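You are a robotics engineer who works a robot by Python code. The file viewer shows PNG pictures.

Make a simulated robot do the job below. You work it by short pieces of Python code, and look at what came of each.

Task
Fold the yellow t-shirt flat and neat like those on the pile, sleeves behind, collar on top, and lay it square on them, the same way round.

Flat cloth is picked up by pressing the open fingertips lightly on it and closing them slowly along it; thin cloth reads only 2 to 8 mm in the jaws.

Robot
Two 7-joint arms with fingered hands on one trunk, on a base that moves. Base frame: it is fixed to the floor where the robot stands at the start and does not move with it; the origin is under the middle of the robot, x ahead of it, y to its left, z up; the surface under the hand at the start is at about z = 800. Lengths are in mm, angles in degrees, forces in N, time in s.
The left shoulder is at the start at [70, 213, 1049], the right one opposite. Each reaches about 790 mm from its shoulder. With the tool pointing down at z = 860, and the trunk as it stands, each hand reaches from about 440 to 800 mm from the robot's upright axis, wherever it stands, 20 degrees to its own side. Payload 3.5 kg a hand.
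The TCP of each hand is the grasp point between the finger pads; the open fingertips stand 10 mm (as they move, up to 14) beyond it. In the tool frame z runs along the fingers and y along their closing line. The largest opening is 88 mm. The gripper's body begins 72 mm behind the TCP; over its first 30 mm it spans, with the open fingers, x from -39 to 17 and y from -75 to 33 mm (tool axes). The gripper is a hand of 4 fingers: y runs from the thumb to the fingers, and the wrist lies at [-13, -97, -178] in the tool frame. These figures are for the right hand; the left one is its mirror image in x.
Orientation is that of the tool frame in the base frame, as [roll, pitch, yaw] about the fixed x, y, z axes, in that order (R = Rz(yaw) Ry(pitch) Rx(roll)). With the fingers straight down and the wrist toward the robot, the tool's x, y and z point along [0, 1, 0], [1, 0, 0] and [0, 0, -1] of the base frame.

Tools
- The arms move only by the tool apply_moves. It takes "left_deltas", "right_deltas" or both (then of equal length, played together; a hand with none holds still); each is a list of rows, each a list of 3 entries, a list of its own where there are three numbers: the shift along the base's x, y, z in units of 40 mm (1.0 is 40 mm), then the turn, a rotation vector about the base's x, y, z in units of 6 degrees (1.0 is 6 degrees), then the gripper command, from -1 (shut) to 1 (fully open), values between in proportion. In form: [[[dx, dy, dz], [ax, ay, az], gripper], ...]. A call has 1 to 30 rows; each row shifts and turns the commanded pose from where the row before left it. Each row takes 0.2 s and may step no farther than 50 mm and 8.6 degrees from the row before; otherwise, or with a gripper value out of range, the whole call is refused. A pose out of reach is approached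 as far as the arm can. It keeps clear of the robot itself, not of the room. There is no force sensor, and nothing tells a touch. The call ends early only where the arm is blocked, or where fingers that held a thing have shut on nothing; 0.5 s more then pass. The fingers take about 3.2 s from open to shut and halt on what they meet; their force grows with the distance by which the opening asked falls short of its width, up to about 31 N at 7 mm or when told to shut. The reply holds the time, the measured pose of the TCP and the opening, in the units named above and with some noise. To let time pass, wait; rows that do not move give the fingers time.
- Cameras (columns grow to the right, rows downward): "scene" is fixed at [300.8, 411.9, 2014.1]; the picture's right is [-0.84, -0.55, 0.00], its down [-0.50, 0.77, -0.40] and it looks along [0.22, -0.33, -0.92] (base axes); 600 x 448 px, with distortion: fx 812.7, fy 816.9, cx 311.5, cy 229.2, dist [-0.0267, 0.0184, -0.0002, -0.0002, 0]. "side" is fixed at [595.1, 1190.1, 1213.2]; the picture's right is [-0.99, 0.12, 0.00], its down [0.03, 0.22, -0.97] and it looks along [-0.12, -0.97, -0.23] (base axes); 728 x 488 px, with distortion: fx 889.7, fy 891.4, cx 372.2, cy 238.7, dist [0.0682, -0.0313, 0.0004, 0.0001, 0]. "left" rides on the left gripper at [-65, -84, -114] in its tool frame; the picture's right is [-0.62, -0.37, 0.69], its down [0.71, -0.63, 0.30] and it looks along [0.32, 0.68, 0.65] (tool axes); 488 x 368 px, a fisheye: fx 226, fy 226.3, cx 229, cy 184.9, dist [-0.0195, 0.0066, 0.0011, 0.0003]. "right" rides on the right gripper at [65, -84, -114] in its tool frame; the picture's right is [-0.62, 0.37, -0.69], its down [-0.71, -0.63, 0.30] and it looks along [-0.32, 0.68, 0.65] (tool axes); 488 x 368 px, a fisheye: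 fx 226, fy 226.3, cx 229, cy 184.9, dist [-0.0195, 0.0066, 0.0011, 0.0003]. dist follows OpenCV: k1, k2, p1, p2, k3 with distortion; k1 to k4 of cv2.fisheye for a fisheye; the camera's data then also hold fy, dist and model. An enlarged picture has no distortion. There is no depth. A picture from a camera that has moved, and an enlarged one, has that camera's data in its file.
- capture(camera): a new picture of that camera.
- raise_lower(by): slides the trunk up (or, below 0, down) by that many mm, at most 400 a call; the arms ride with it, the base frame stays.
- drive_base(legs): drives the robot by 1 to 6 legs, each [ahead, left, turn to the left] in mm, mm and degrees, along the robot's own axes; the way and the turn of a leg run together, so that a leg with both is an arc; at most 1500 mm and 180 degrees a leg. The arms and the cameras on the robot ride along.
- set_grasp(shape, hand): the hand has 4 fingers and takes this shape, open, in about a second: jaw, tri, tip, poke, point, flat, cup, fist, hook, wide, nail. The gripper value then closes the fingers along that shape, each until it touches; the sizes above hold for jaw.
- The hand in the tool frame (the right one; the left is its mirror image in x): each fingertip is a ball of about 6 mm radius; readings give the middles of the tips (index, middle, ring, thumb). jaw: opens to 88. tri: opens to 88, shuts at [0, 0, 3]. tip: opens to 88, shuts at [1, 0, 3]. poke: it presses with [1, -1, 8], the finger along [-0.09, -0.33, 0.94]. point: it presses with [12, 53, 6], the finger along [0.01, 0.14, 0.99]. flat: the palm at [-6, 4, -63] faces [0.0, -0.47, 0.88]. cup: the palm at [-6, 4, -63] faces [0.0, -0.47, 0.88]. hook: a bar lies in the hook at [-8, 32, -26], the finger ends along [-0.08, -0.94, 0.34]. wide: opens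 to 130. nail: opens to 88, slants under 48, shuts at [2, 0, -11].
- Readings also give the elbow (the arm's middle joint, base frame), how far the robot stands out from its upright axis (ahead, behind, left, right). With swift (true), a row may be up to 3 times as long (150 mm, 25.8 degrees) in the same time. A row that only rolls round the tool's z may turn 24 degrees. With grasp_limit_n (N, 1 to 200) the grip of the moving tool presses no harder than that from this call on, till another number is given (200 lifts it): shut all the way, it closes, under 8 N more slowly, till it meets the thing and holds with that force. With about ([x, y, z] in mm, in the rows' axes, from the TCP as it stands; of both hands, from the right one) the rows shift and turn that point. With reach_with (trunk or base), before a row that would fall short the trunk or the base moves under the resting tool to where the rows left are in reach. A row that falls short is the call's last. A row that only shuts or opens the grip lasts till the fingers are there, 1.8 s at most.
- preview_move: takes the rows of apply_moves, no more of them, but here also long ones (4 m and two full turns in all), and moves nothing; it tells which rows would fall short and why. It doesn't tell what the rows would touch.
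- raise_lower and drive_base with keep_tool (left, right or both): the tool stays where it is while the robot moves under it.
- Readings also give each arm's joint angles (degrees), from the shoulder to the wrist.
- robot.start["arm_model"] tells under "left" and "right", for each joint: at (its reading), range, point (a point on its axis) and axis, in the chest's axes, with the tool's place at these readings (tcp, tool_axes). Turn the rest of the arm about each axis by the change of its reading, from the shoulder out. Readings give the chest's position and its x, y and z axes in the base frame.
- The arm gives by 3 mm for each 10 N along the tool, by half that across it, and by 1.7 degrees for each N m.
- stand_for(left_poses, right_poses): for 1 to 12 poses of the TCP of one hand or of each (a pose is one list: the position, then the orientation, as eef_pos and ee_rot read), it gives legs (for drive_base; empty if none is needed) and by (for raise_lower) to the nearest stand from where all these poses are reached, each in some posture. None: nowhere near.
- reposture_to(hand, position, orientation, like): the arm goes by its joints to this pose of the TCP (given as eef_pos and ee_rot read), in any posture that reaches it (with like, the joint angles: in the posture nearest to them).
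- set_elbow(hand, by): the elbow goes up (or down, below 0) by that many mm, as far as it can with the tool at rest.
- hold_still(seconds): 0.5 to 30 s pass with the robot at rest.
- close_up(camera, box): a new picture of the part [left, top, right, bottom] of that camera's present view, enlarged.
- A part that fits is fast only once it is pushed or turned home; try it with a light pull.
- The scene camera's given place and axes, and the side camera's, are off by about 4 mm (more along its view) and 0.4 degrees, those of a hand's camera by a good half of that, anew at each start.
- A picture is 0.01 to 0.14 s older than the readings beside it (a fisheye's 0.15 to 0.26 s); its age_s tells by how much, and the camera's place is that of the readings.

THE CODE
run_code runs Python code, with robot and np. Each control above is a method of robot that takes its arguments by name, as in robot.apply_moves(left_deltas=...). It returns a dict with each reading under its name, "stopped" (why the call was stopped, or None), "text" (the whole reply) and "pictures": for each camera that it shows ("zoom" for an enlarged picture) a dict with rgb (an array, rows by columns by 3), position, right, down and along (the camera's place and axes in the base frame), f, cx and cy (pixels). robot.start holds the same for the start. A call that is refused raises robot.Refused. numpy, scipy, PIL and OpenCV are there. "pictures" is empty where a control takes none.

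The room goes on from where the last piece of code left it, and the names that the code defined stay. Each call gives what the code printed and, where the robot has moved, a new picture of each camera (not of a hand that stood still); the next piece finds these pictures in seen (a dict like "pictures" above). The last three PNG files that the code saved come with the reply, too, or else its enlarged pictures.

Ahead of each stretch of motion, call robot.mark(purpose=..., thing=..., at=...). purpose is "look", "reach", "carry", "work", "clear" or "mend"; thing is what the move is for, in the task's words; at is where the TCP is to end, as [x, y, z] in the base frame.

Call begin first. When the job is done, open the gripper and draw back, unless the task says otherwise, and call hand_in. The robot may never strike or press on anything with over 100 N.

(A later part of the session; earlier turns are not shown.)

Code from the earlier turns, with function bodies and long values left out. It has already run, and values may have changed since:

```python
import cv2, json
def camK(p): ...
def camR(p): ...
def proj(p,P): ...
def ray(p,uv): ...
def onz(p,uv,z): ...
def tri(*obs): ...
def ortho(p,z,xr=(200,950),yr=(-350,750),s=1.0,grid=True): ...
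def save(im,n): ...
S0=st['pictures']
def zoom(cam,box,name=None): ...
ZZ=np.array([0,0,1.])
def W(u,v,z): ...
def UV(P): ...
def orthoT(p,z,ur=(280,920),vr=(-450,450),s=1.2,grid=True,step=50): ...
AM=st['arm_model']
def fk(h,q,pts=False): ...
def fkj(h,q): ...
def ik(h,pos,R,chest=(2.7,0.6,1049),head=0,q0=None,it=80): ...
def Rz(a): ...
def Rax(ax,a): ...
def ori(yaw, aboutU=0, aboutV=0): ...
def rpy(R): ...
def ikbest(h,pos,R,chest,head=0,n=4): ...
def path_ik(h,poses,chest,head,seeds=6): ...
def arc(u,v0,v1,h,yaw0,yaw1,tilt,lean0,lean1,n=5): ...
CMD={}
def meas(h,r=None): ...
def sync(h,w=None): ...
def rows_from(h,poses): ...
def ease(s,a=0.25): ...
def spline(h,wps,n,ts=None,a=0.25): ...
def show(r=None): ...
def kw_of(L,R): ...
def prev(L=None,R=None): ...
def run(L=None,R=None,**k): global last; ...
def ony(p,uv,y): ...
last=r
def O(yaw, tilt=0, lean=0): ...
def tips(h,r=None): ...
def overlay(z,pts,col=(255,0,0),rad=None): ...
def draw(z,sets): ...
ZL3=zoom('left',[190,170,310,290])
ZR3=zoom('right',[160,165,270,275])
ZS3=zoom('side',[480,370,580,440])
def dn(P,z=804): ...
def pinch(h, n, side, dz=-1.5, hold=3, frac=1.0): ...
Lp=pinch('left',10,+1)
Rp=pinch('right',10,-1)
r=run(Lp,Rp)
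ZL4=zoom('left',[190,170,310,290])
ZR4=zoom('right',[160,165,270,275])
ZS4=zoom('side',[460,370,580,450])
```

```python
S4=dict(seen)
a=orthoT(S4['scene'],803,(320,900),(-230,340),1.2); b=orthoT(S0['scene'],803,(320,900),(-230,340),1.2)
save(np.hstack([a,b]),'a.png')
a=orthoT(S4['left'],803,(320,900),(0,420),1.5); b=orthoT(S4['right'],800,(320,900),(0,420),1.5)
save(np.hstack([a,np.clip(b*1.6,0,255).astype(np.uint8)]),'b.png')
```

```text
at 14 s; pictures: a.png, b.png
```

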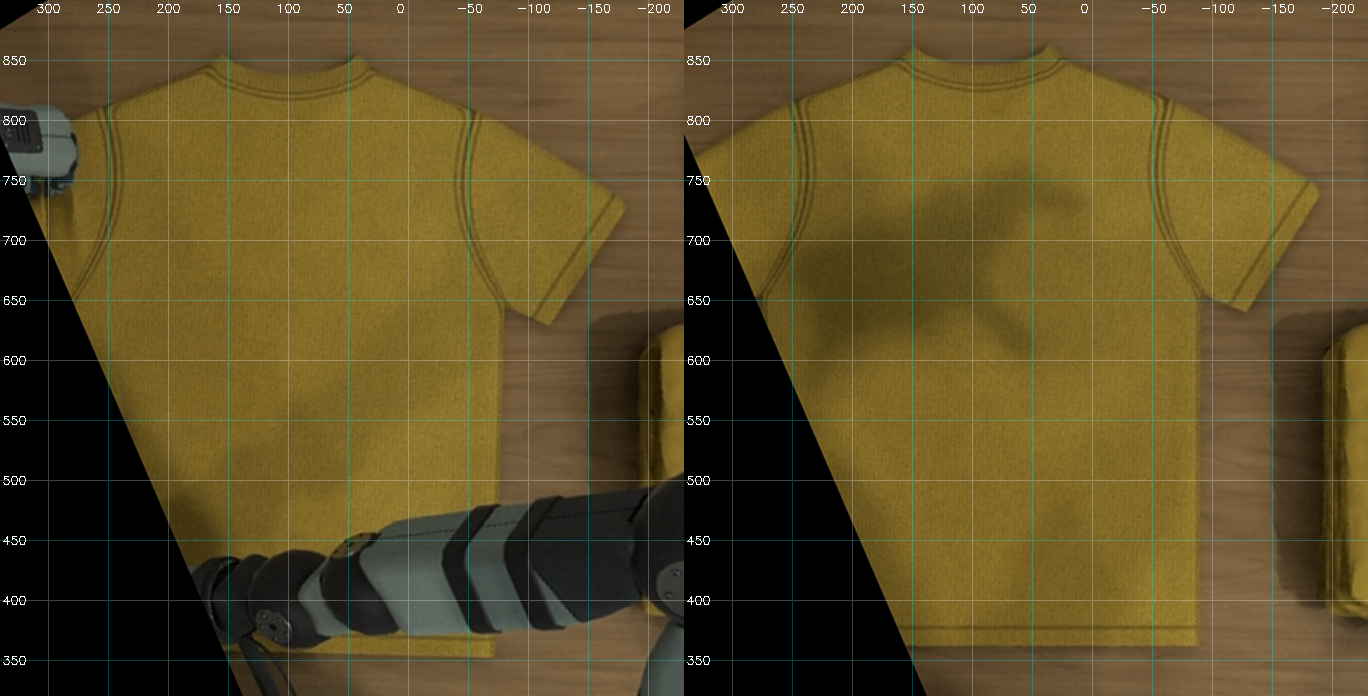

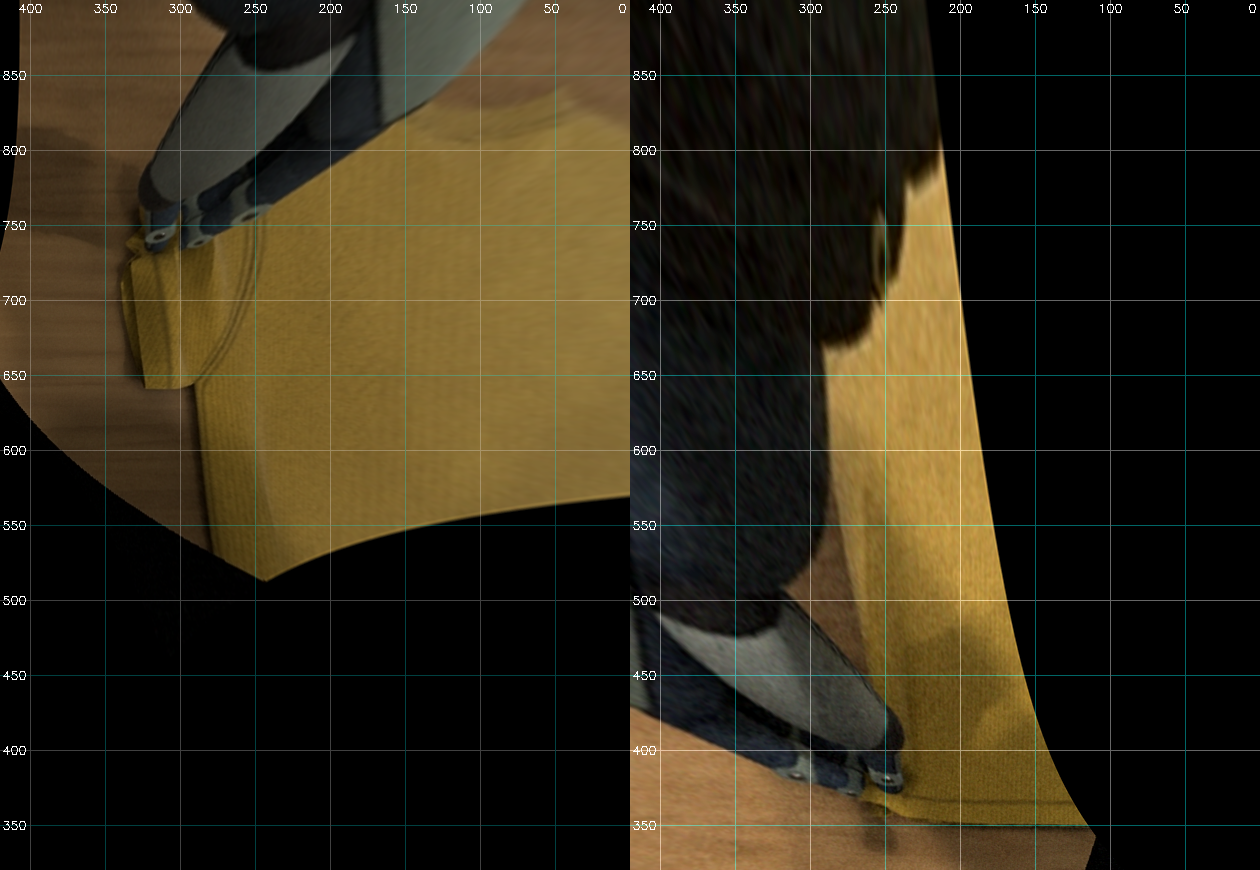

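```python
def fold_arc(h,end,H,Ofun,n):
    p0=UV(CMD[h][0]); out=[]
    for s in np.clip(ease(np.arange(1,n+1)/n,0.2),0,1):
        f=(1-np.cos(np.pi*s))/2; f=0.85*f+0.15*s
        q=p0+(np.array(end)-p0)*f; q[2]+=H*np.sin(np.pi*s)
        out.append((W(*q),Ofun(s),0))
    return out
Lp=fold_arc('left',(731,98,826),84,lambda s:O(-80-12*s,-30*s,15*s),18)
Rp=fold_arc('right',(378,178,824),28,lambda s:O(90,-35*s),18)
pr=prev(Lp,Rp)
if 'every row' in pr['text']:
    robot.mark(purpose='work',thing='yellow t-shirt, fold left side in',at=list(Lp[-1][0]))
    r=run(Lp,Rp)
    save(orthoT(robot.capture(camera='scene')['pictures']['scene'],806,(320,900),(-230,340),1.2),'a.png')
    zoom('side',[30,290,380,488],'b.png'); zoom('side',[380,330,580,460],'c.png')
```

```text
left_deltas max step 23.2 2.6
right_deltas max step 7.4 2.4
every row is in reach
left fingertips at the last pose, as now bent (base frame): [[697.0, 215.0, 819.0], [710.0, 218.0, 824.0], [724.0, 219.0, 831.0], [699.0, 223.0, 828.0]]
right fingertips at the last pose, as now bent (base frame): [[333.0, 251.0, 828.0], [349.0, 248.0, 827.0], [363.0, 248.0, 826.0], [338.0, 240.0, 827.0]]
left uvz [729.6  96.7 827.5] cmd [731.  98. 826.] roterr [ 0.1  0.2 -0. ] w 0.9 q [102.7, -23.5, -27.0, 26.0, -56.1, -46.8, -27.3] elb [ 456.  204. 1085.]
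right uvz [377.2 177.1 824.2] cmd [378. 178. 824.] roterr [ 0.2  0.2 -0. ] w 0.0 q [102.2, 25.3, 36.6, 136.6, -30.1, 12.3, -111.1] elb [ 453. -226. 1085.]
base [93.9, 115.8, 9.8] [ 114.9   96.8 1049.8] t 18.7 stopped None
at 19 s; pictures: scene, right, left, side, a.png, b.png, c.png
```

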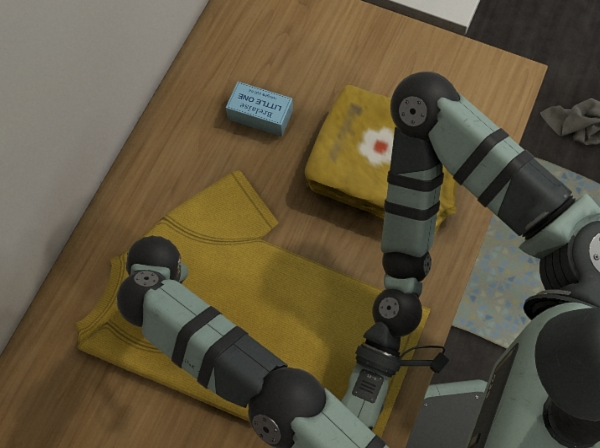

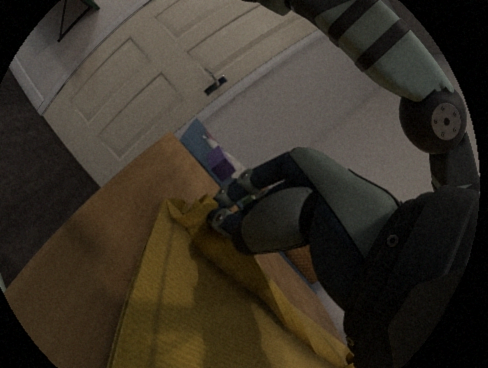

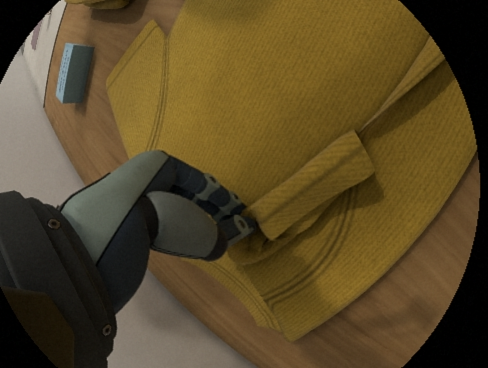

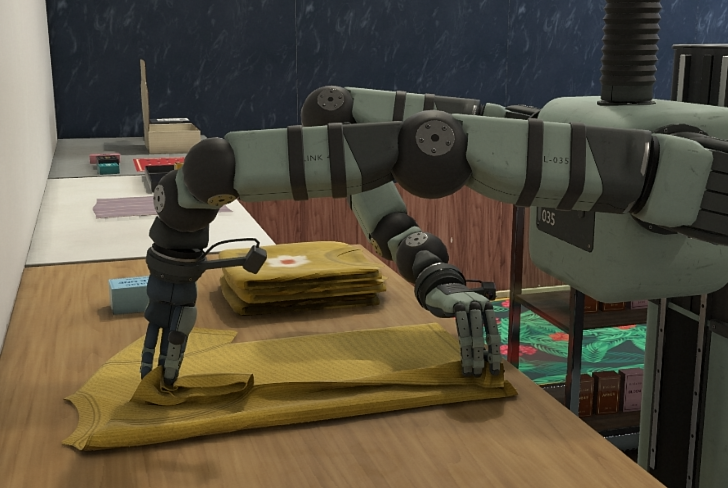

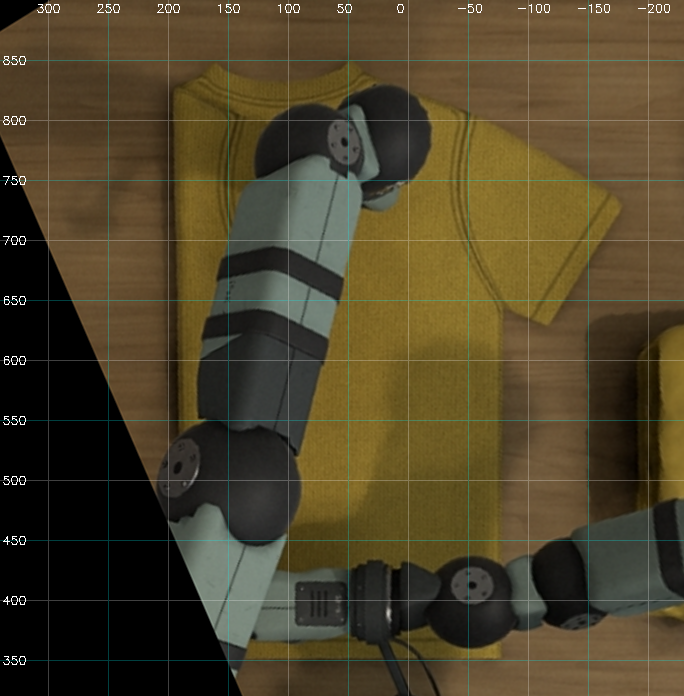

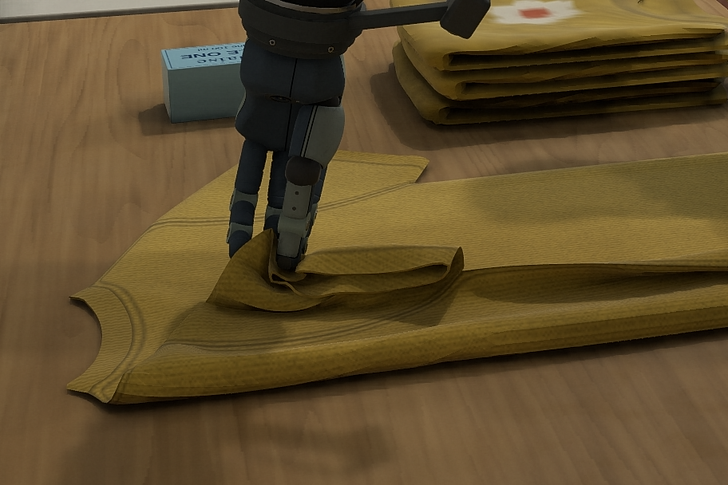

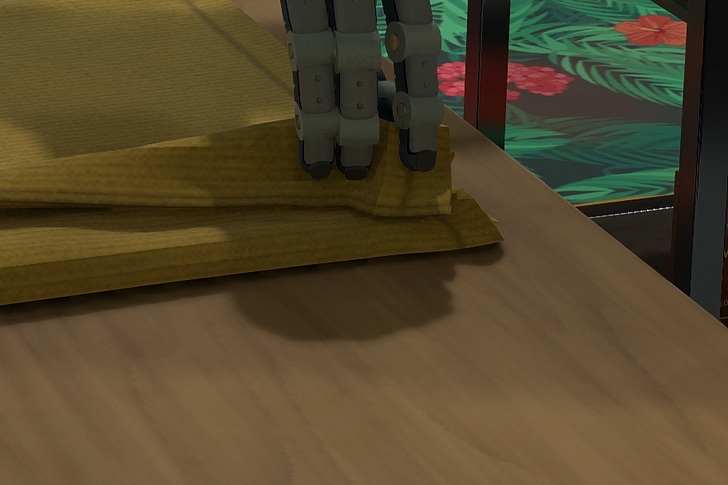

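```python
S5=dict(seen)
a=orthoT(S5['left'],805,(320,900),(-100,260),1.3); b=orthoT(S5['right'],800,(320,900),(-100,260),1.3); d=orthoT(S5['side'],803,(320,900),(-100,260),1.3)
save(np.hstack([a,np.clip(b*1.6,0,255).astype(np.uint8),d]),'a.png')
zz=zoom('right',[140,170,260,290]); save(np.clip(zz['rgb']*1.6,0,255).astype(np.uint8),'b.png')
zz=zoom('left',[190,110,400,350],'c.png')
print(last['left_fingertips'],last['right_fingertips'])
```

```text
[[-4.8, 8.6, 4.6], [7.2, 5.9, 2.8], [23.4, 0.9, 0.6], [-2.8, -1.6, 1.1]] [[7.2, 12.3, 6.0], [-10.2, 2.2, 2.1], [-23.3, 0.4, -0.4], [3.2, 3.4, -1.5]]
at 19 s; pictures: a.png, b.png, c.png
```

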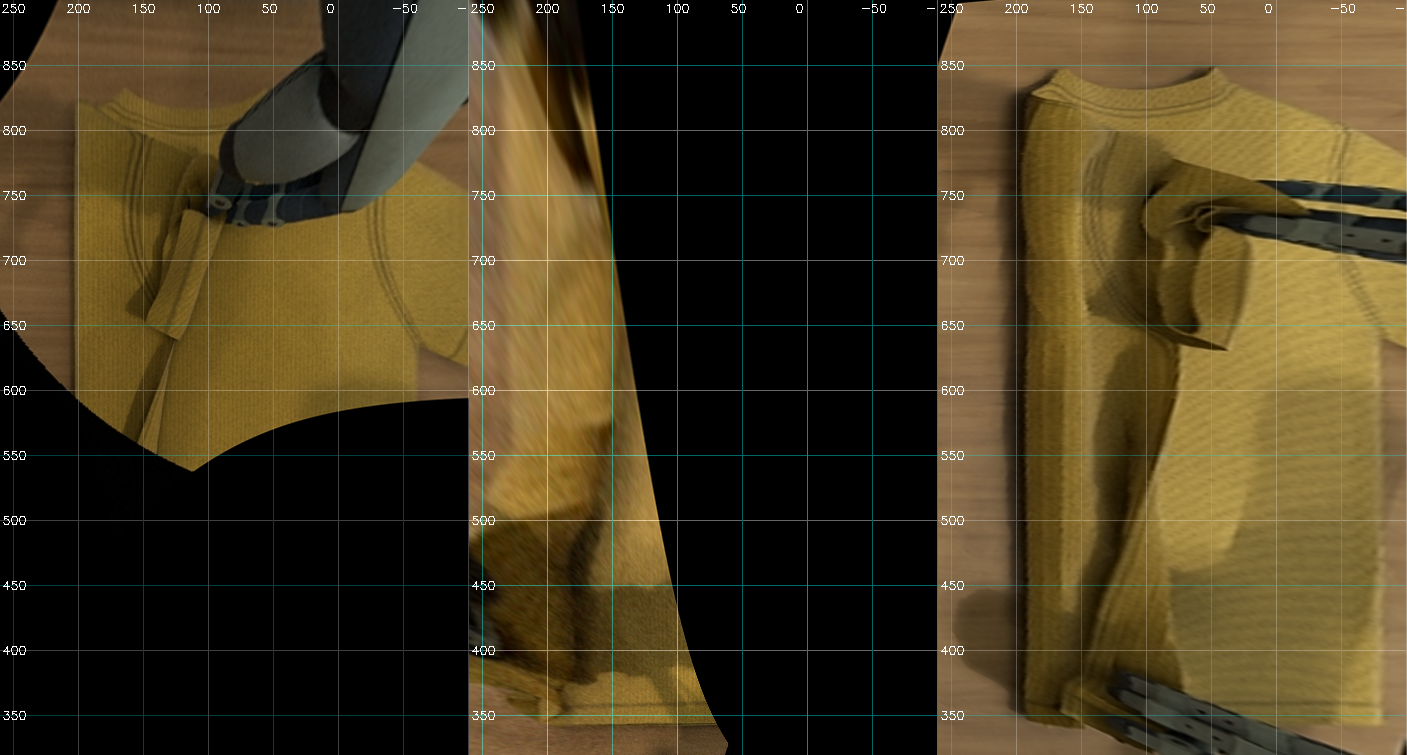

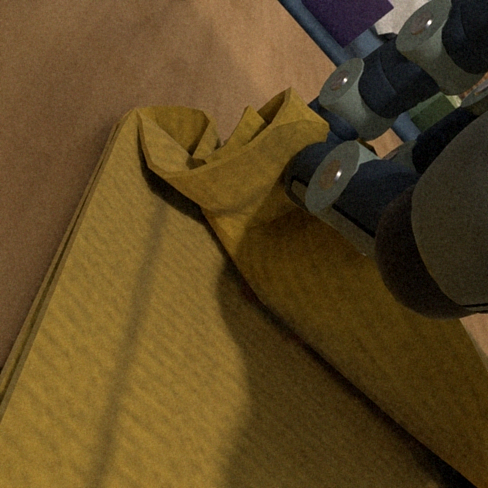

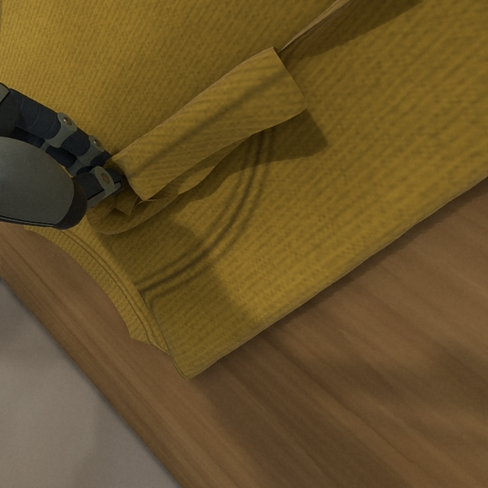

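```python
pl,Rl,_=CMD['left']; pr_,Rr,_=CMD['right']
Lp=spline('left',[(pl+W(0,6,24),Rl,0),(pl+W(0,14,18),Rl,0),(pl+W(0,14,-4),Rl,0)],8)
Rp=spline('right',[(pr_+W(0,10,9),Rr,0),(pr_+W(0,20,7),Rr,0),(pr_+W(0,20,-1),Rr,0)],8)
r=run(Lp,Rp)
sc=robot.capture(camera='scene')['pictures']['scene']; sd=robot.capture(camera='side')['pictures']['side']
save(np.hstack([orthoT(sc,806,(320,900),(-200,260),1.3),orthoT(sd,803,(320,900),(-100,260),1.3)]),'a.png')
```

```text
left uvz [728.9 110.7 823.7] cmd [731. 112. 822.] roterr [ 0.1  0.3 -0. ] w 0.9 q [102.1, -23.3, -34.2, 25.7, -62.0, -41.3, -23.0] elb [ 458.  208. 1084.]
right uvz [377.1 197.3 823.7] cmd [378. 198. 823.] roterr [ 0.2  0.2 -0. ] w 0.0 q [101.2, 21.2, 39.1, 134.6, -30.0, 15.2, -108.8] elb [ 461. -205. 1082.]
base [93.9, 115.8, 9.8] [ 114.8   96.8 1049.3] t 20.8 stopped None
at 21 s; pictures: scene, right, left, side, a.png
```

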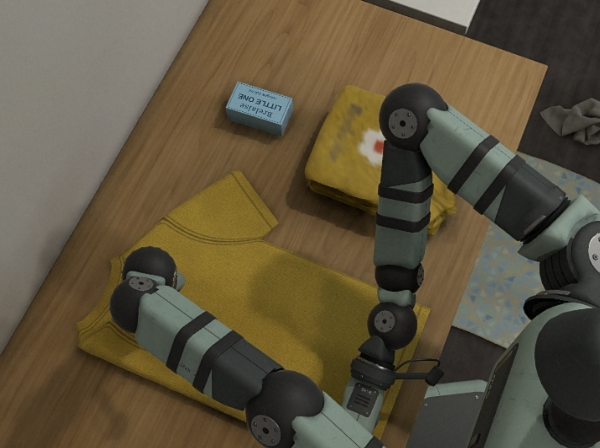

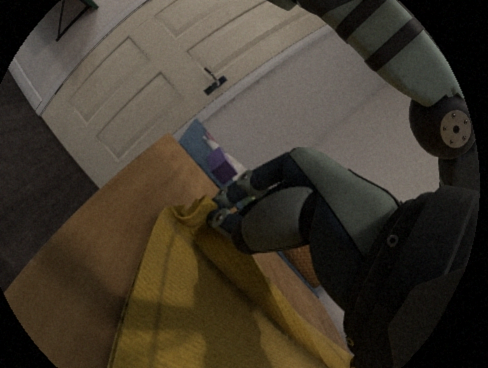

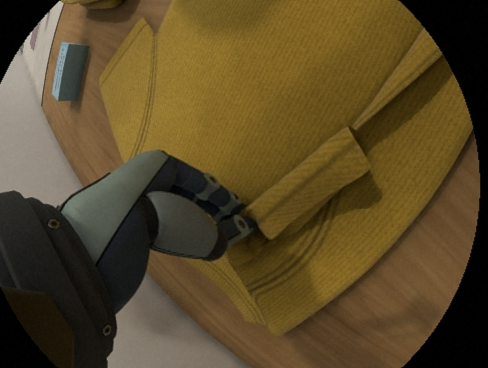

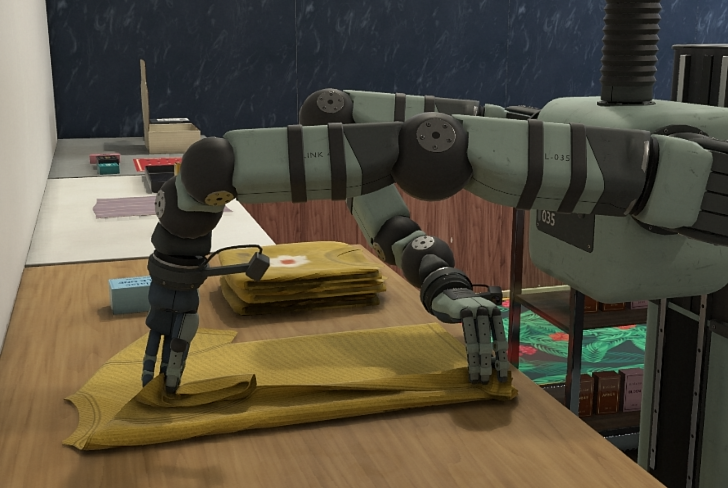

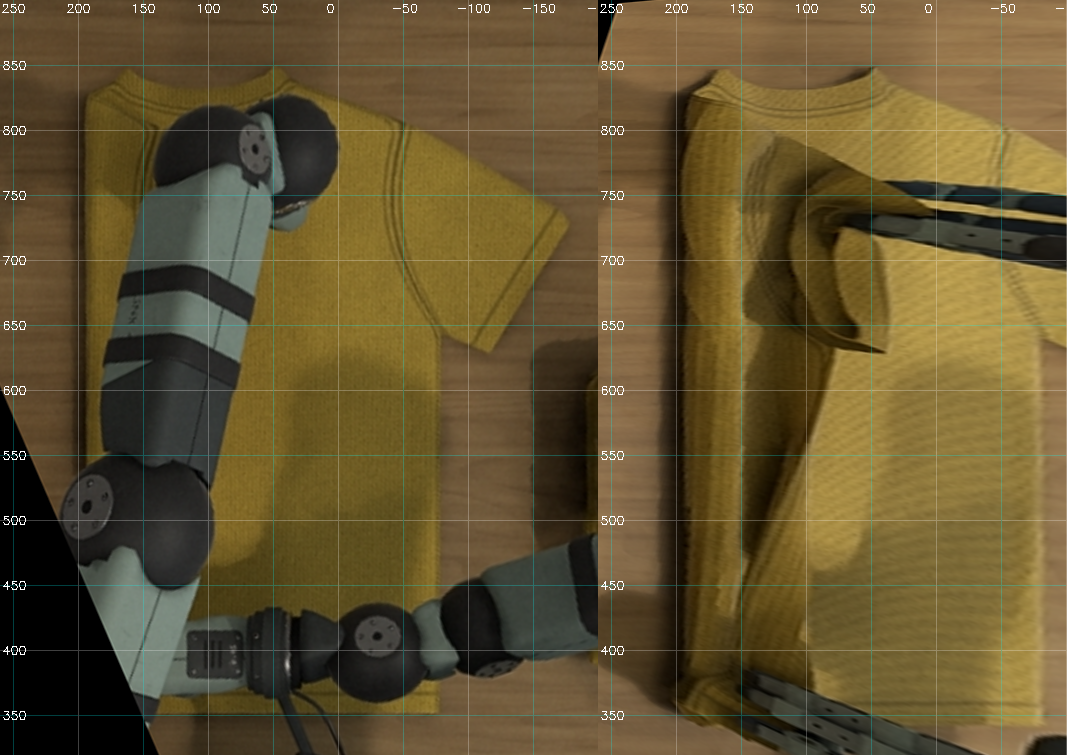

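```python
robot.mark(purpose='clear',thing='yellow t-shirt, left side',at=list(W(720,20,860)))
pl,Rl,_=CMD['left']; pr_,Rr,_=CMD['right']
Lp=[(pl+W(0,-3*i,1.5*i),Rl,7.5*i) for i in range(1,5)]
Rp=[(pr_+W(0,-5*i,1.2*i),Rr,7.5*i) for i in range(1,5)]
Lp+=[Lp[-1]]; Rp+=[Rp[-1]]
sv=dict(CMD); CMD['left']=Lp[-1]; CMD['right']=Rp[-1]
Lp+=spline('left',[(W(722,55,832),O(-88,-22,17),30),(W(700,25,865),O(-85,-10,15),34)],7)
Rp+=spline('right',[(W(378,128,830),O(90,-28),30),(W(385,90,865),O(88,-15),38)],7)
CMD.update(sv)
pr=prev(Lp,Rp)
if 'every row' in pr['text']:
    r=run(Lp,Rp)
    zoom('side',[30,290,380,488],'b.png'); zoom('side',[380,330,580,460],'c.png')
```

```text
left_deltas max step 18.8 4.5
right_deltas max step 21.5 4.2
left hand would fall short: row 10, 11, 12 (row 10: joint 2, 4 at its end (1 is at the shoulder); short by 16.0 mm and 4.0 degrees; another posture of the arm reaches the last pose; with reach_with the robot looks for a place from which the rows are in reach)
right hand would fall short: row 10, 11 (row 10: joint 4 at its end (1 is at the shoulder); short by 18.0 mm and 4.0 degrees; the last pose is in reach with the trunk moved by 50.0 mm; with reach_with the robot looks for a place from which the rows are in reach)
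left fingertips at the last pose, as now bent (base frame): [[682.0, 135.0, 860.0], [692.0, 141.0, 865.0], [705.0, 148.0, 873.0], [680.0, 146.0, 865.0]]
right fingertips at the last pose, as now bent (base frame): [[355.0, 165.0, 863.0], [373.0, 158.0, 864.0], [386.0, 157.0, 865.0], [359.0, 157.0, 867.0]]
at 21 s; pictures: scene, side
```

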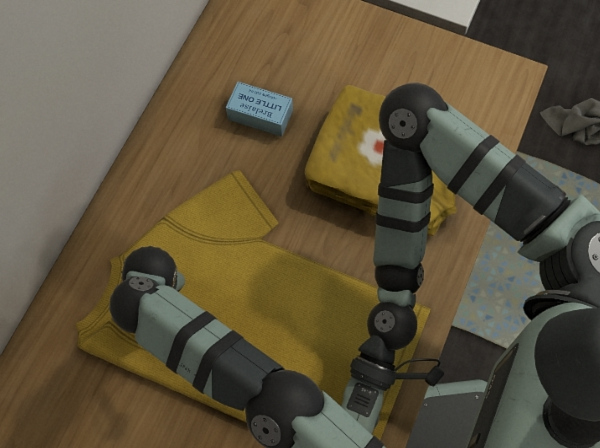

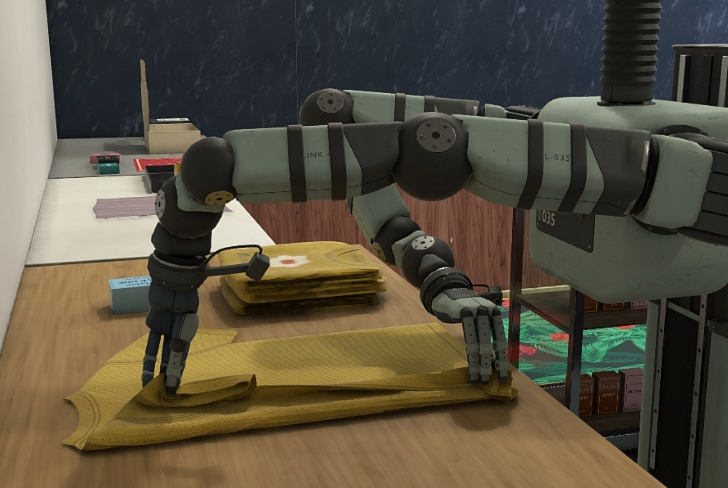

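```python
pl,Rl,_=CMD['left']; pr_,Rr,_=CMD['right']
Lp=[(pl+W(0,-3*i,1.5*i),Rl,7.5*i) for i in range(1,5)]
Rp=[(pr_+W(0,-5*i,1.2*i),Rr,7.5*i) for i in range(1,5)]
Lp+=[Lp[-1]]; Rp+=[Rp[-1]]
sv=dict(CMD); CMD['left']=Lp[-1]; CMD['right']=Rp[-1]
Lp+=spline('left',[(W(722,55,829),O(-86,-12,16),30),(W(695,30,865),O(-85,0,12),34)],8)
Rp+=spline('right',[(W(381,130,827),O(90,-18),30),(W(405,95,865),O(88,-4),38)],8)
CMD.update(sv)
pr=prev(Lp,Rp)
if 'every row' in pr['text']:
    r=run(Lp,Rp)
    zoom('side',[30,290,380,488],'b.png'); zoom('side',[380,330,580,460],'c.png')
```

```text
left_deltas max step 20.6 5.6
right_deltas max step 21.4 5.2
left hand would fall short: row 9, 10, 11, 12 (row 9: joint 4 at its end (1 is at the shoulder); short by 4.0 mm and 2.0 degrees; another posture of the arm reaches the last pose; with reach_with the robot looks for a place from which the rows are in reach)
left fingertips at the last pose, as now bent (base frame): [[676.0, 138.0, 862.0], [686.0, 144.0, 865.0], [700.0, 153.0, 871.0], [675.0, 149.0, 865.0]]
right fingertips at the last pose, as now bent (base frame): [[374.0, 173.0, 861.0], [392.0, 167.0, 863.0], [405.0, 165.0, 865.0], [378.0, 165.0, 866.0]]
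at 21 s; pictures: scene, side
```

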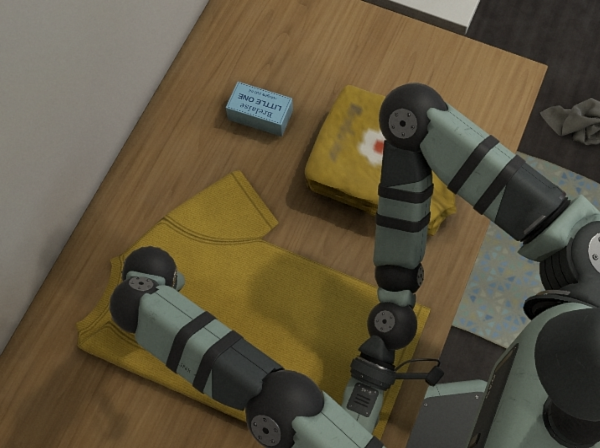

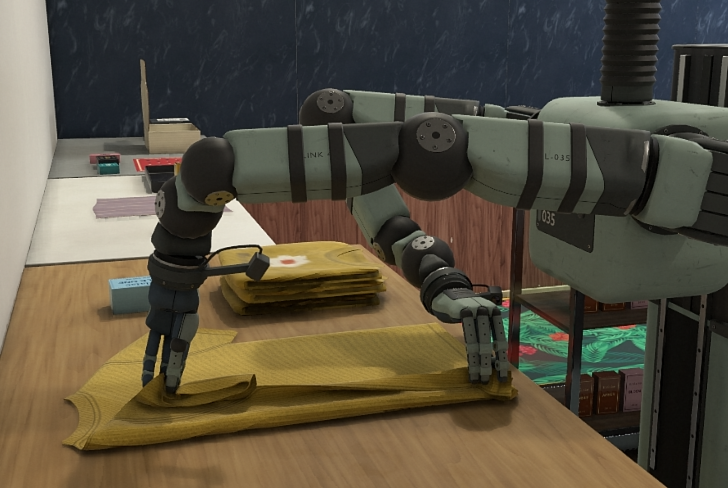

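```python
pl,Rl,_=CMD['left']; pr_,Rr,_=CMD['right']
Lp=[(pl+W(0,-3*i,1.5*i),O(-92+0.5*i,-30+1.2*i,15+0.6*i),7.5*i) for i in range(1,5)]
Rp=[(pr_+W(0,-5*i,1.2*i),Rr,7.5*i) for i in range(1,5)]
Lp+=[Lp[-1]]; Rp+=[Rp[-1]]
sv=dict(CMD); CMD['left']=Lp[-1]; CMD['right']=Rp[-1]
Lp+=spline('left',[(W(720,55,829),O(-86,-6,20),30),(W(690,40,865),O(-85,3,15),34)],8)
Rp+=spline('right',[(W(381,130,827),O(90,-18),30),(W(405,95,865),O(88,-4),38)],8)
CMD.update(sv)
pr=prev(Lp,Rp)
if 'every row' in pr['text']:
    r=run(Lp,Rp)
    zoom('side',[30,290,380,488],'b.png'); zoom('side',[380,330,580,460],'c.png')
```

```text
left_deltas max step 22.9 5.3
right_deltas max step 21.4 5.2
left hand would fall short: row 7, 8, 9, 10, 11, 12 (row 7: joint 4 at its end (1 is at the shoulder); short by 4.0 mm and 2.0 degrees; another posture of the arm reaches the last pose; with reach_with the robot looks for a place from which the rows are in reach)
left fingertips at the last pose, as now bent (base frame): [[670.0, 147.0, 862.0], [680.0, 153.0, 866.0], [693.0, 162.0, 872.0], [668.0, 158.0, 865.0]]
right fingertips at the last pose, as now bent (base frame): [[374.0, 173.0, 861.0], [392.0, 167.0, 863.0], [405.0, 165.0, 865.0], [378.0, 165.0, 866.0]]
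at 21 s; pictures: scene, side
```

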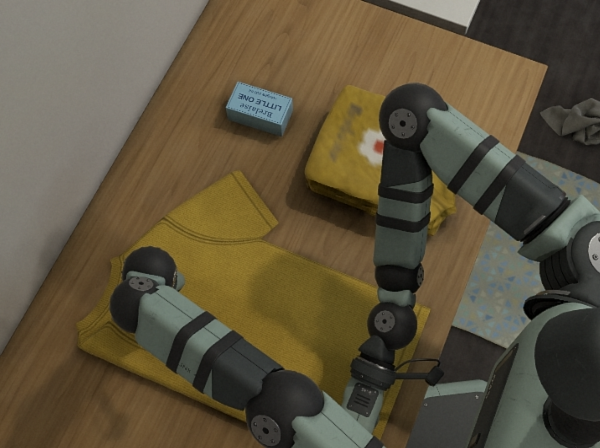

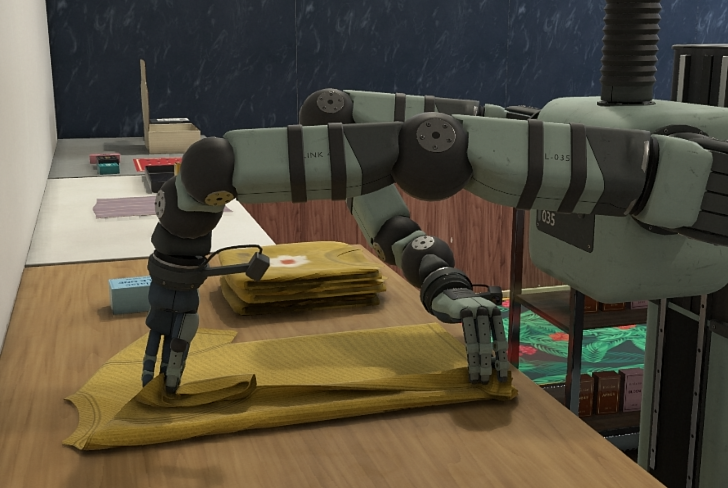

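```python
def chest_now():
    return np.array(last['chest position']), last['robot x, y, heading'][2]
def track(h,poses,q=None):
    ch,hd=chest_now(); q=np.array(last[h+'_joint angles']) if q is None else q
    for p,R,w in poses:
        q,e,P=ik(h,p,R,ch,hd,q); print(UV(p).round(),q.round(),round(e,1),'wristdist',round(np.linalg.norm(P[5]-P[1])),'elb',UV(P[3]).round())
    return q
track('left',[CMD['left']]+Lp)
q=np.array(last['left_joint angles'])
for q4 in (2,10,20,26,35,45,60):
    q[3]=q4; P=fkj('left',q)[3]; print(q4,np.linalg.norm(P[5]-P[1]).round())
```

```text
[731. 112. 822.] [ 99. -21. -33.  20. -62. -44. -22.] 0.1 wristdist 556 elb [ 464.  217. 1071.]
[731. 109. 824.] [ 99. -21. -37.  18. -65. -40. -18.] 0.1 wristdist 553 elb [ 465.  218. 1070.]
[731. 106. 825.] [ 98. -21. -43.  16. -69. -34. -13.] 0.1 wristdist 550 elb [ 465.  220. 1068.]
[731. 103. 827.] [ 97. -21. -49.  12. -72. -29.  -8.] 0.2 wristdist 547 elb [ 467.  225. 1065.]
[731. 100. 828.] [ 95. -19. -54.   6. -74. -25.  -3.] 0.1 wristdist 544 elb [ 470.  235. 1059.]
[731. 100. 828.] [ 95. -19. -54.   6. -74. -25.  -3.] 0.1 wristdist 544 elb [ 470.  235. 1059.]
[731.  97. 828.] [ 95. -18. -55.   4. -74. -22.  -1.] 0.3 wristdist 543 elb [ 471.  238. 1058.]
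[730.  87. 828.] [ 95. -21. -78.   4. -75.   2.   9.] 2.2 wristdist 542 elb [ 468.  228. 1070.]
[728.  75. 828.] [ 95. -21. -77.   4. -74.   5.  10.] 8.5 wristdist 543 elb [ 468.  231. 1068.]
[725.  64. 829.] [ 94. -19. -72.   4. -72.   5.   9.] 15.8 wristdist 545 elb [ 470.  235. 1063.]
[720.  55. 829.] [ 94. -18. -67.   4. -71.   5.   8.] 23.7 wristdist 546 elb [ 471.  241. 1058.]
[708.  47. 841.] [ 95. -16. -54.   4. -75.  -3.   5.] 27.2 wristdist 542 elb [ 471.  242. 1067.]
[695.  42. 859.] [ 97. -14. -43.   4. -79. -10.   5.] 35.0 wristdist 537 elb [ 470.  243. 1083.]
[690.  40. 865.] [ 97. -14. -41.   4. -80. -11.   5.] 37.5 wristdist 535 elb [ 470.  244. 1087.]
2 555.0
10 557.0
20 556.0
26 553.0
35 547.0
45 535.0
60 510.0
at 21 s; pictures: none, as the robot has not moved
```

```python
pl,Rl,_=CMD['left']; pr_,Rr,_=CMD['right']
Lp=[(pl+W(0,-3*i,1.5*i),Rl,7.5*i) for i in range(1,5)]
Rp=[(pr_+W(0,-5*i,1.2*i),Rr,7.5*i) for i in range(1,5)]
Lp+=[Lp[-1]]; Rp+=[Rp[-1]]
sv=dict(CMD); CMD['left']=Lp[-1]; CMD['right']=Rp[-1]
Lp+=spline('left',[(W(712,62,830),O(-86,-24,14),30),(W(650,55,868),O(-80,-14,8),34)],8)
Rp+=spline('right',[(W(381,130,827),O(90,-18),30),(W(405,95,865),O(88,-4),38)],8)
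CMD.update(sv)
track('left',Lp[4:])
pr=prev(Lp,Rp)
if 'every row' in pr['text']:
    r=run(Lp,Rp)
    zoom('side',[30,290,380,488],'b.png'); zoom('side',[380,330,580,460],'c.png')
```

```text
[731. 100. 828.] [ 99. -21. -27.  19. -58. -50. -25.] 0.1 wristdist 560 elb [ 463.  215. 1069.]
[730.  95. 828.] [ 99. -21. -27.  18. -59. -49. -23.] 0.1 wristdist 560 elb [ 463.  214. 1067.]
[725.  80. 828.] [ 97. -21. -30.  13. -62. -47. -15.] 0.2 wristdist 557 elb [ 464.  216. 1058.]
[716.  65. 829.] [ 94. -20. -38.   4. -69. -40.  -2.] 0.0 wristdist 549 elb [ 466.  222. 1047.]
[705.  60. 832.] [ 95. -21. -48.   4. -74. -28.   7.] 4.8 wristdist 543 elb [ 466.  222. 1056.]
[690.  57. 840.] [ 96. -21. -52.   4. -78. -22.  13.] 12.0 wristdist 539 elb [ 466.  223. 1064.]
[672.  56. 852.] [ 98. -21. -55.   4. -82. -16.  18.] 21.7 wristdist 533 elb [ 466.  224. 1075.]
[656.  55. 864.] [ 99. -20. -43.   4. -82. -28.  18.] 32.0 wristdist 533 elb [ 466.  225. 1072.]
[650.  55. 868.] [ 98. -19. -36.   4. -82. -34.  18.] 36.0 wristdist 533 elb [ 467.  226. 1069.]
left_deltas max step 22.5 3.9
right_deltas max step 21.4 5.2
left hand would fall short: row 9, 10, 11, 12, 13 (row 9: joint 2, 4 at its end (1 is at the shoulder); short by 5.0 mm and 1.0 degrees; another posture of the arm reaches the last pose; with reach_with the robot looks for a place from which the rows are in reach)
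left fingertips at the last pose, as now bent (base frame): [[628.0, 156.0, 863.0], [638.0, 163.0, 867.0], [651.0, 171.0, 873.0], [626.0, 166.0, 869.0]]
right fingertips at the last pose, as now bent (base frame): [[374.0, 173.0, 861.0], [392.0, 167.0, 863.0], [405.0, 165.0, 865.0], [378.0, 165.0, 866.0]]
at 21 s; pictures: scene, side
```

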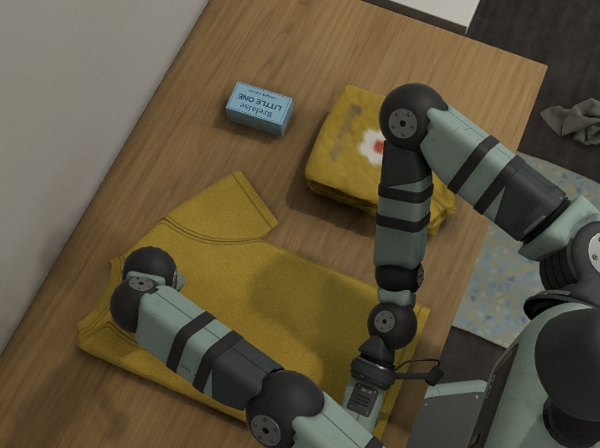

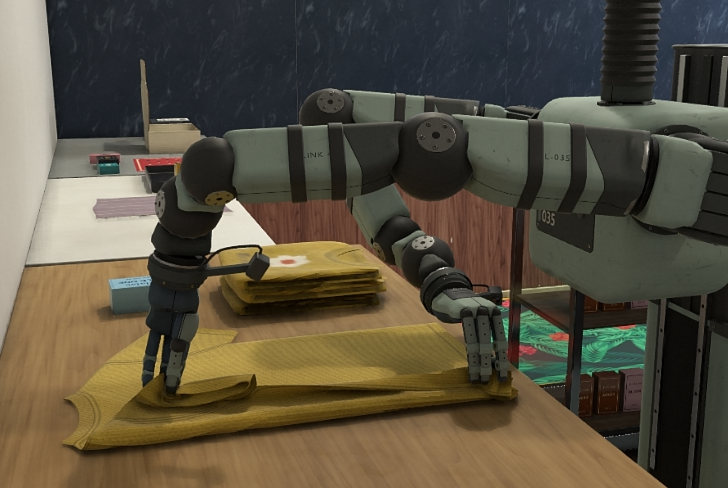

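```python
def selfmotion(h,pose,q0,sgn,n=40,step=4):
    ch,hd=chest_now(); q,e,P=ik(h,pose[0],pose[1],ch,hd,q0); prevn=None; out=[]
    rg=np.array(AM[h]['range'])
    for k in range(n):
        J=fkj(h,q)[2]; nv=np.linalg.svd(J)[2][-1]
        if prevn is None: nv=nv*np.sign(nv[2])*sgn
        elif nv@prevn<0: nv=-nv
        prevn=nv; q=q+nv*step
        if ((q<rg[:,0]+0.0)|(q>rg[:,1])).any(): print('limit',q.round()); break
        q,e,P=ik(h,pose[0],pose[1],ch,hd,q); out.append((q,e,P))
    return out
for sg in (1,-1):
    print('dir',sg)
    for q,e,P in selfmotion('left',CMD['left'],np.array(last['left_joint angles']),sg,n=45,step=5)[::3]: print(q.round(),round(e,1),UV(P[3]).round())
```

```text
dir 1
limit [ 90. -15. -21.   1. -61. -61. -22.]
[ 98. -20. -32.  17. -63. -46. -21.] 0.1 [ 466.  222. 1064.]
[ 93. -17. -27.   7. -63. -54. -20.] 0.0 [ 470.  235. 1041.]
dir -1
[ 99. -21. -33.  20. -62. -44. -22.] 0.0 [ 464.  217. 1071.]
[ 99. -21. -33.  20. -62. -44. -22.] 0.0 [ 464.  217. 1071.]
[ 99. -21. -33.  20. -62. -44. -22.] 0.0 [ 464.  217. 1071.]
[ 99. -21. -33.  20. -62. -44. -22.] 0.0 [ 464.  217. 1071.]
[ 99. -21. -33.  20. -62. -44. -22.] 0.0 [ 464.  217. 1071.]
[ 99. -21. -33.  20. -62. -44. -22.] 0.0 [ 464.  217. 1071.]
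[ 99. -21. -33.  20. -62. -44. -22.] 0.0 [ 464.  217. 1071.]
[ 99. -21. -33.  20. -62. -44. -22.] 0.0 [ 464.  217. 1071.]
[ 99. -21. -33.  20. -62. -44. -22.] 0.0 [ 464.  217. 1071.]
[ 99. -21. -33.  20. -62. -44. -22.] 0.0 [ 464.  217. 1071.]
[ 99. -21. -33.  20. -62. -44. -22.] 0.0 [ 464.  217. 1071.]
[ 99. -21. -33.  20. -62. -44. -22.] 0.0 [ 464.  217. 1071.]
[ 99. -21. -33.  20. -62. -44. -22.] 0.0 [ 464.  217. 1071.]
[ 99. -21. -33.  20. -62. -44. -22.] 0.0 [ 464.  217. 1071.]
[ 99. -21. -33.  20. -62. -44. -22.] 0.0 [ 464.  217. 1071.]
at 21 s; pictures: none, as the robot has not moved
```

```python
pl,Rl,_=CMD['left']; pr_,Rr,_=CMD['right']
Lp=[(pl+W(0,-3*i,1.5*i),Rl,7.5*i) for i in range(1,5)]
Rp=[(pr_+W(0,-5*i,1.2*i),Rr,7.5*i) for i in range(1,5)]
Lp+=[Lp[-1]]; Rp+=[Rp[-1]]
sv=dict(CMD); CMD['left']=Lp[-1]; CMD['right']=Rp[-1]
Lp+=spline('left',[(W(727,62,830),O(-88,-22,13),30),(W(727,58,885),O(-86,-18,12),34)],8)
Rp+=spline('right',[(W(381,130,827),O(90,-18),30),(W(415,90,875),O(88,-4),38)],8)
CMD.update(sv)
track('left',Lp[4:])
pr=prev(Lp,Rp)
if 'every row' in pr['text']:
    r=run(Lp,Rp)
    zoom('side',[30,290,380,488],'b.png'); zoom('side',[380,330,580,460],'c.png')
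```

```text
[731. 100. 828.] [ 99. -21. -27.  19. -58. -50. -25.] 0.1 wristdist 560 elb [ 463.  215. 1069.]
[731.  95. 828.] [ 99. -21. -26.  19. -58. -50. -24.] 0.1 wristdist 561 elb [ 463.  214. 1069.]
[729.  82. 828.] [ 98. -21. -24.  17. -57. -50. -23.] 0.0 wristdist 562 elb [ 463.  213. 1065.]
[728.  69. 829.] [ 98. -21. -23.  16. -57. -48. -20.] 0.1 wristdist 562 elb [ 463.  213. 1062.]
[727.  62. 830.] [ 97. -21. -25.  15. -59. -45. -16.] 0.1 wristdist 560 elb [ 464.  215. 1061.]
[727.  60. 839.] [ 98. -20. -25.  15. -61. -44. -15.] 0.2 wristdist 559 elb [ 464.  217. 1065.]
[727.  58. 859.] [101. -20. -23.  16. -62. -44. -13.] 0.0 wristdist 557 elb [ 464.  219. 1076.]
[727.  58. 878.] [103. -19. -20.  16. -63. -46. -13.] 0.1 wristdist 556 elb [ 464.  221. 1087.]
[727.  58. 885.] [104. -19. -19.  17. -63. -46. -13.] 0.1 wristdist 556 elb [ 463.  222. 1091.]
left_deltas max step 20.2 3.3
right_deltas max step 26.7 5.2
every row is in reach
left fingertips at the last pose, as now bent (base frame): [[702.0, 173.0, 879.0], [713.0, 178.0, 883.0], [727.0, 184.0, 891.0], [701.0, 183.0, 885.0]]
right fingertips at the last pose, as now bent (base frame): [[385.0, 170.0, 871.0], [403.0, 163.0, 873.0], [416.0, 162.0, 875.0], [389.0, 162.0, 876.0]]
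left uvz [725.6  55.7 887.4] cmd [727.  58. 885.] roterr [ 0.3  0.1 -0.2] w 31.9 q [108.6, -21.4, -20.8, 25.4, -61.6, -42.1, -15.2] elb [ 454.  211. 1113.]
right uvz [414.6  88.5 874.6] cmd [415.  90. 875.] roterr [ 0.1  0.1 -0.3] w 37.0 q [144.2, 22.7, 35.1, 139.7, -2.4, -4.0, -71.8] elb [ 362. -214. 1262.]
base [93.9, 115.8, 9.8] [ 114.6   96.7 1049.6] t 24.0 stopped None
at 24 s; pictures: scene, right, left, side, b.png, c.png
```

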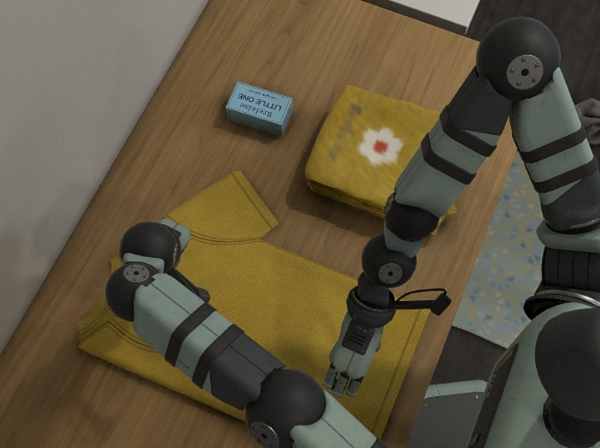

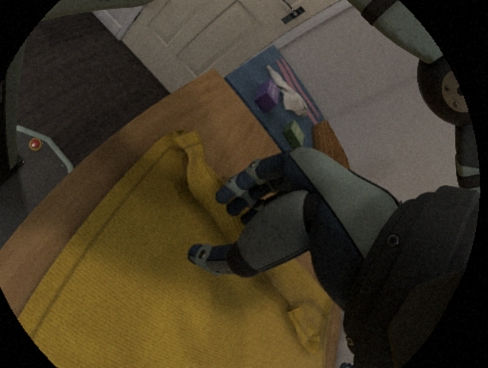

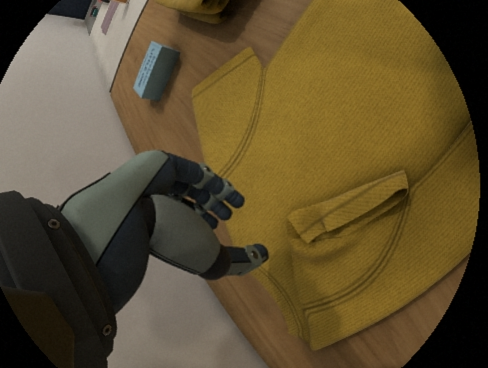

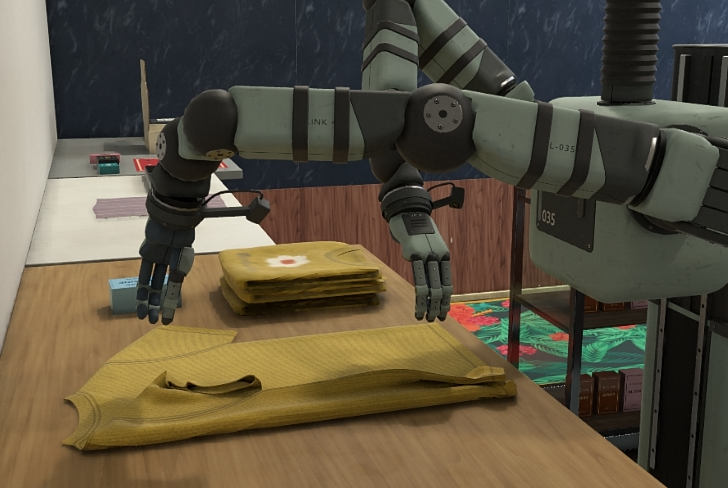

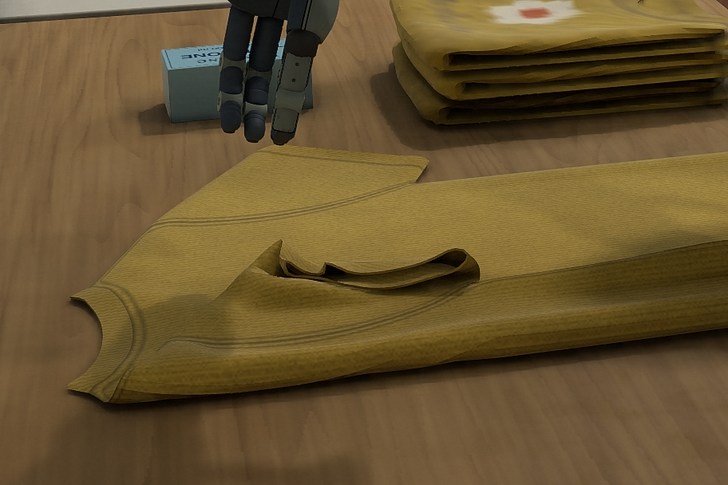

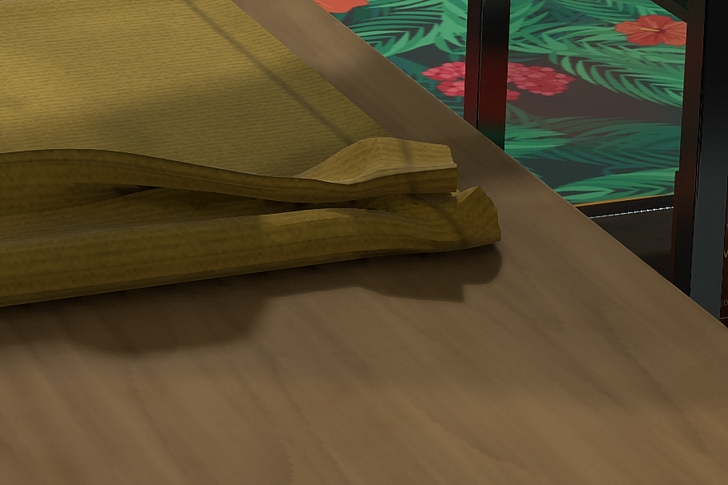

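```python
S6=dict(seen)
ZA=zoom('left',[260,130,440,310],'a.png'); zz=zoom('right',[140,110,260,230]); ZB=zz; save(np.clip(zz['rgb']*1.5,0,255).astype(np.uint8),'b.png')
ZC=zoom('side',[120,350,280,420]); ZD=zoom('side',[400,340,540,420])
save(np.vstack([ZC['rgb'],ZD['rgb']]),'c.png')
```

```text
at 24 s; pictures: a.png, b.png, c.png
```

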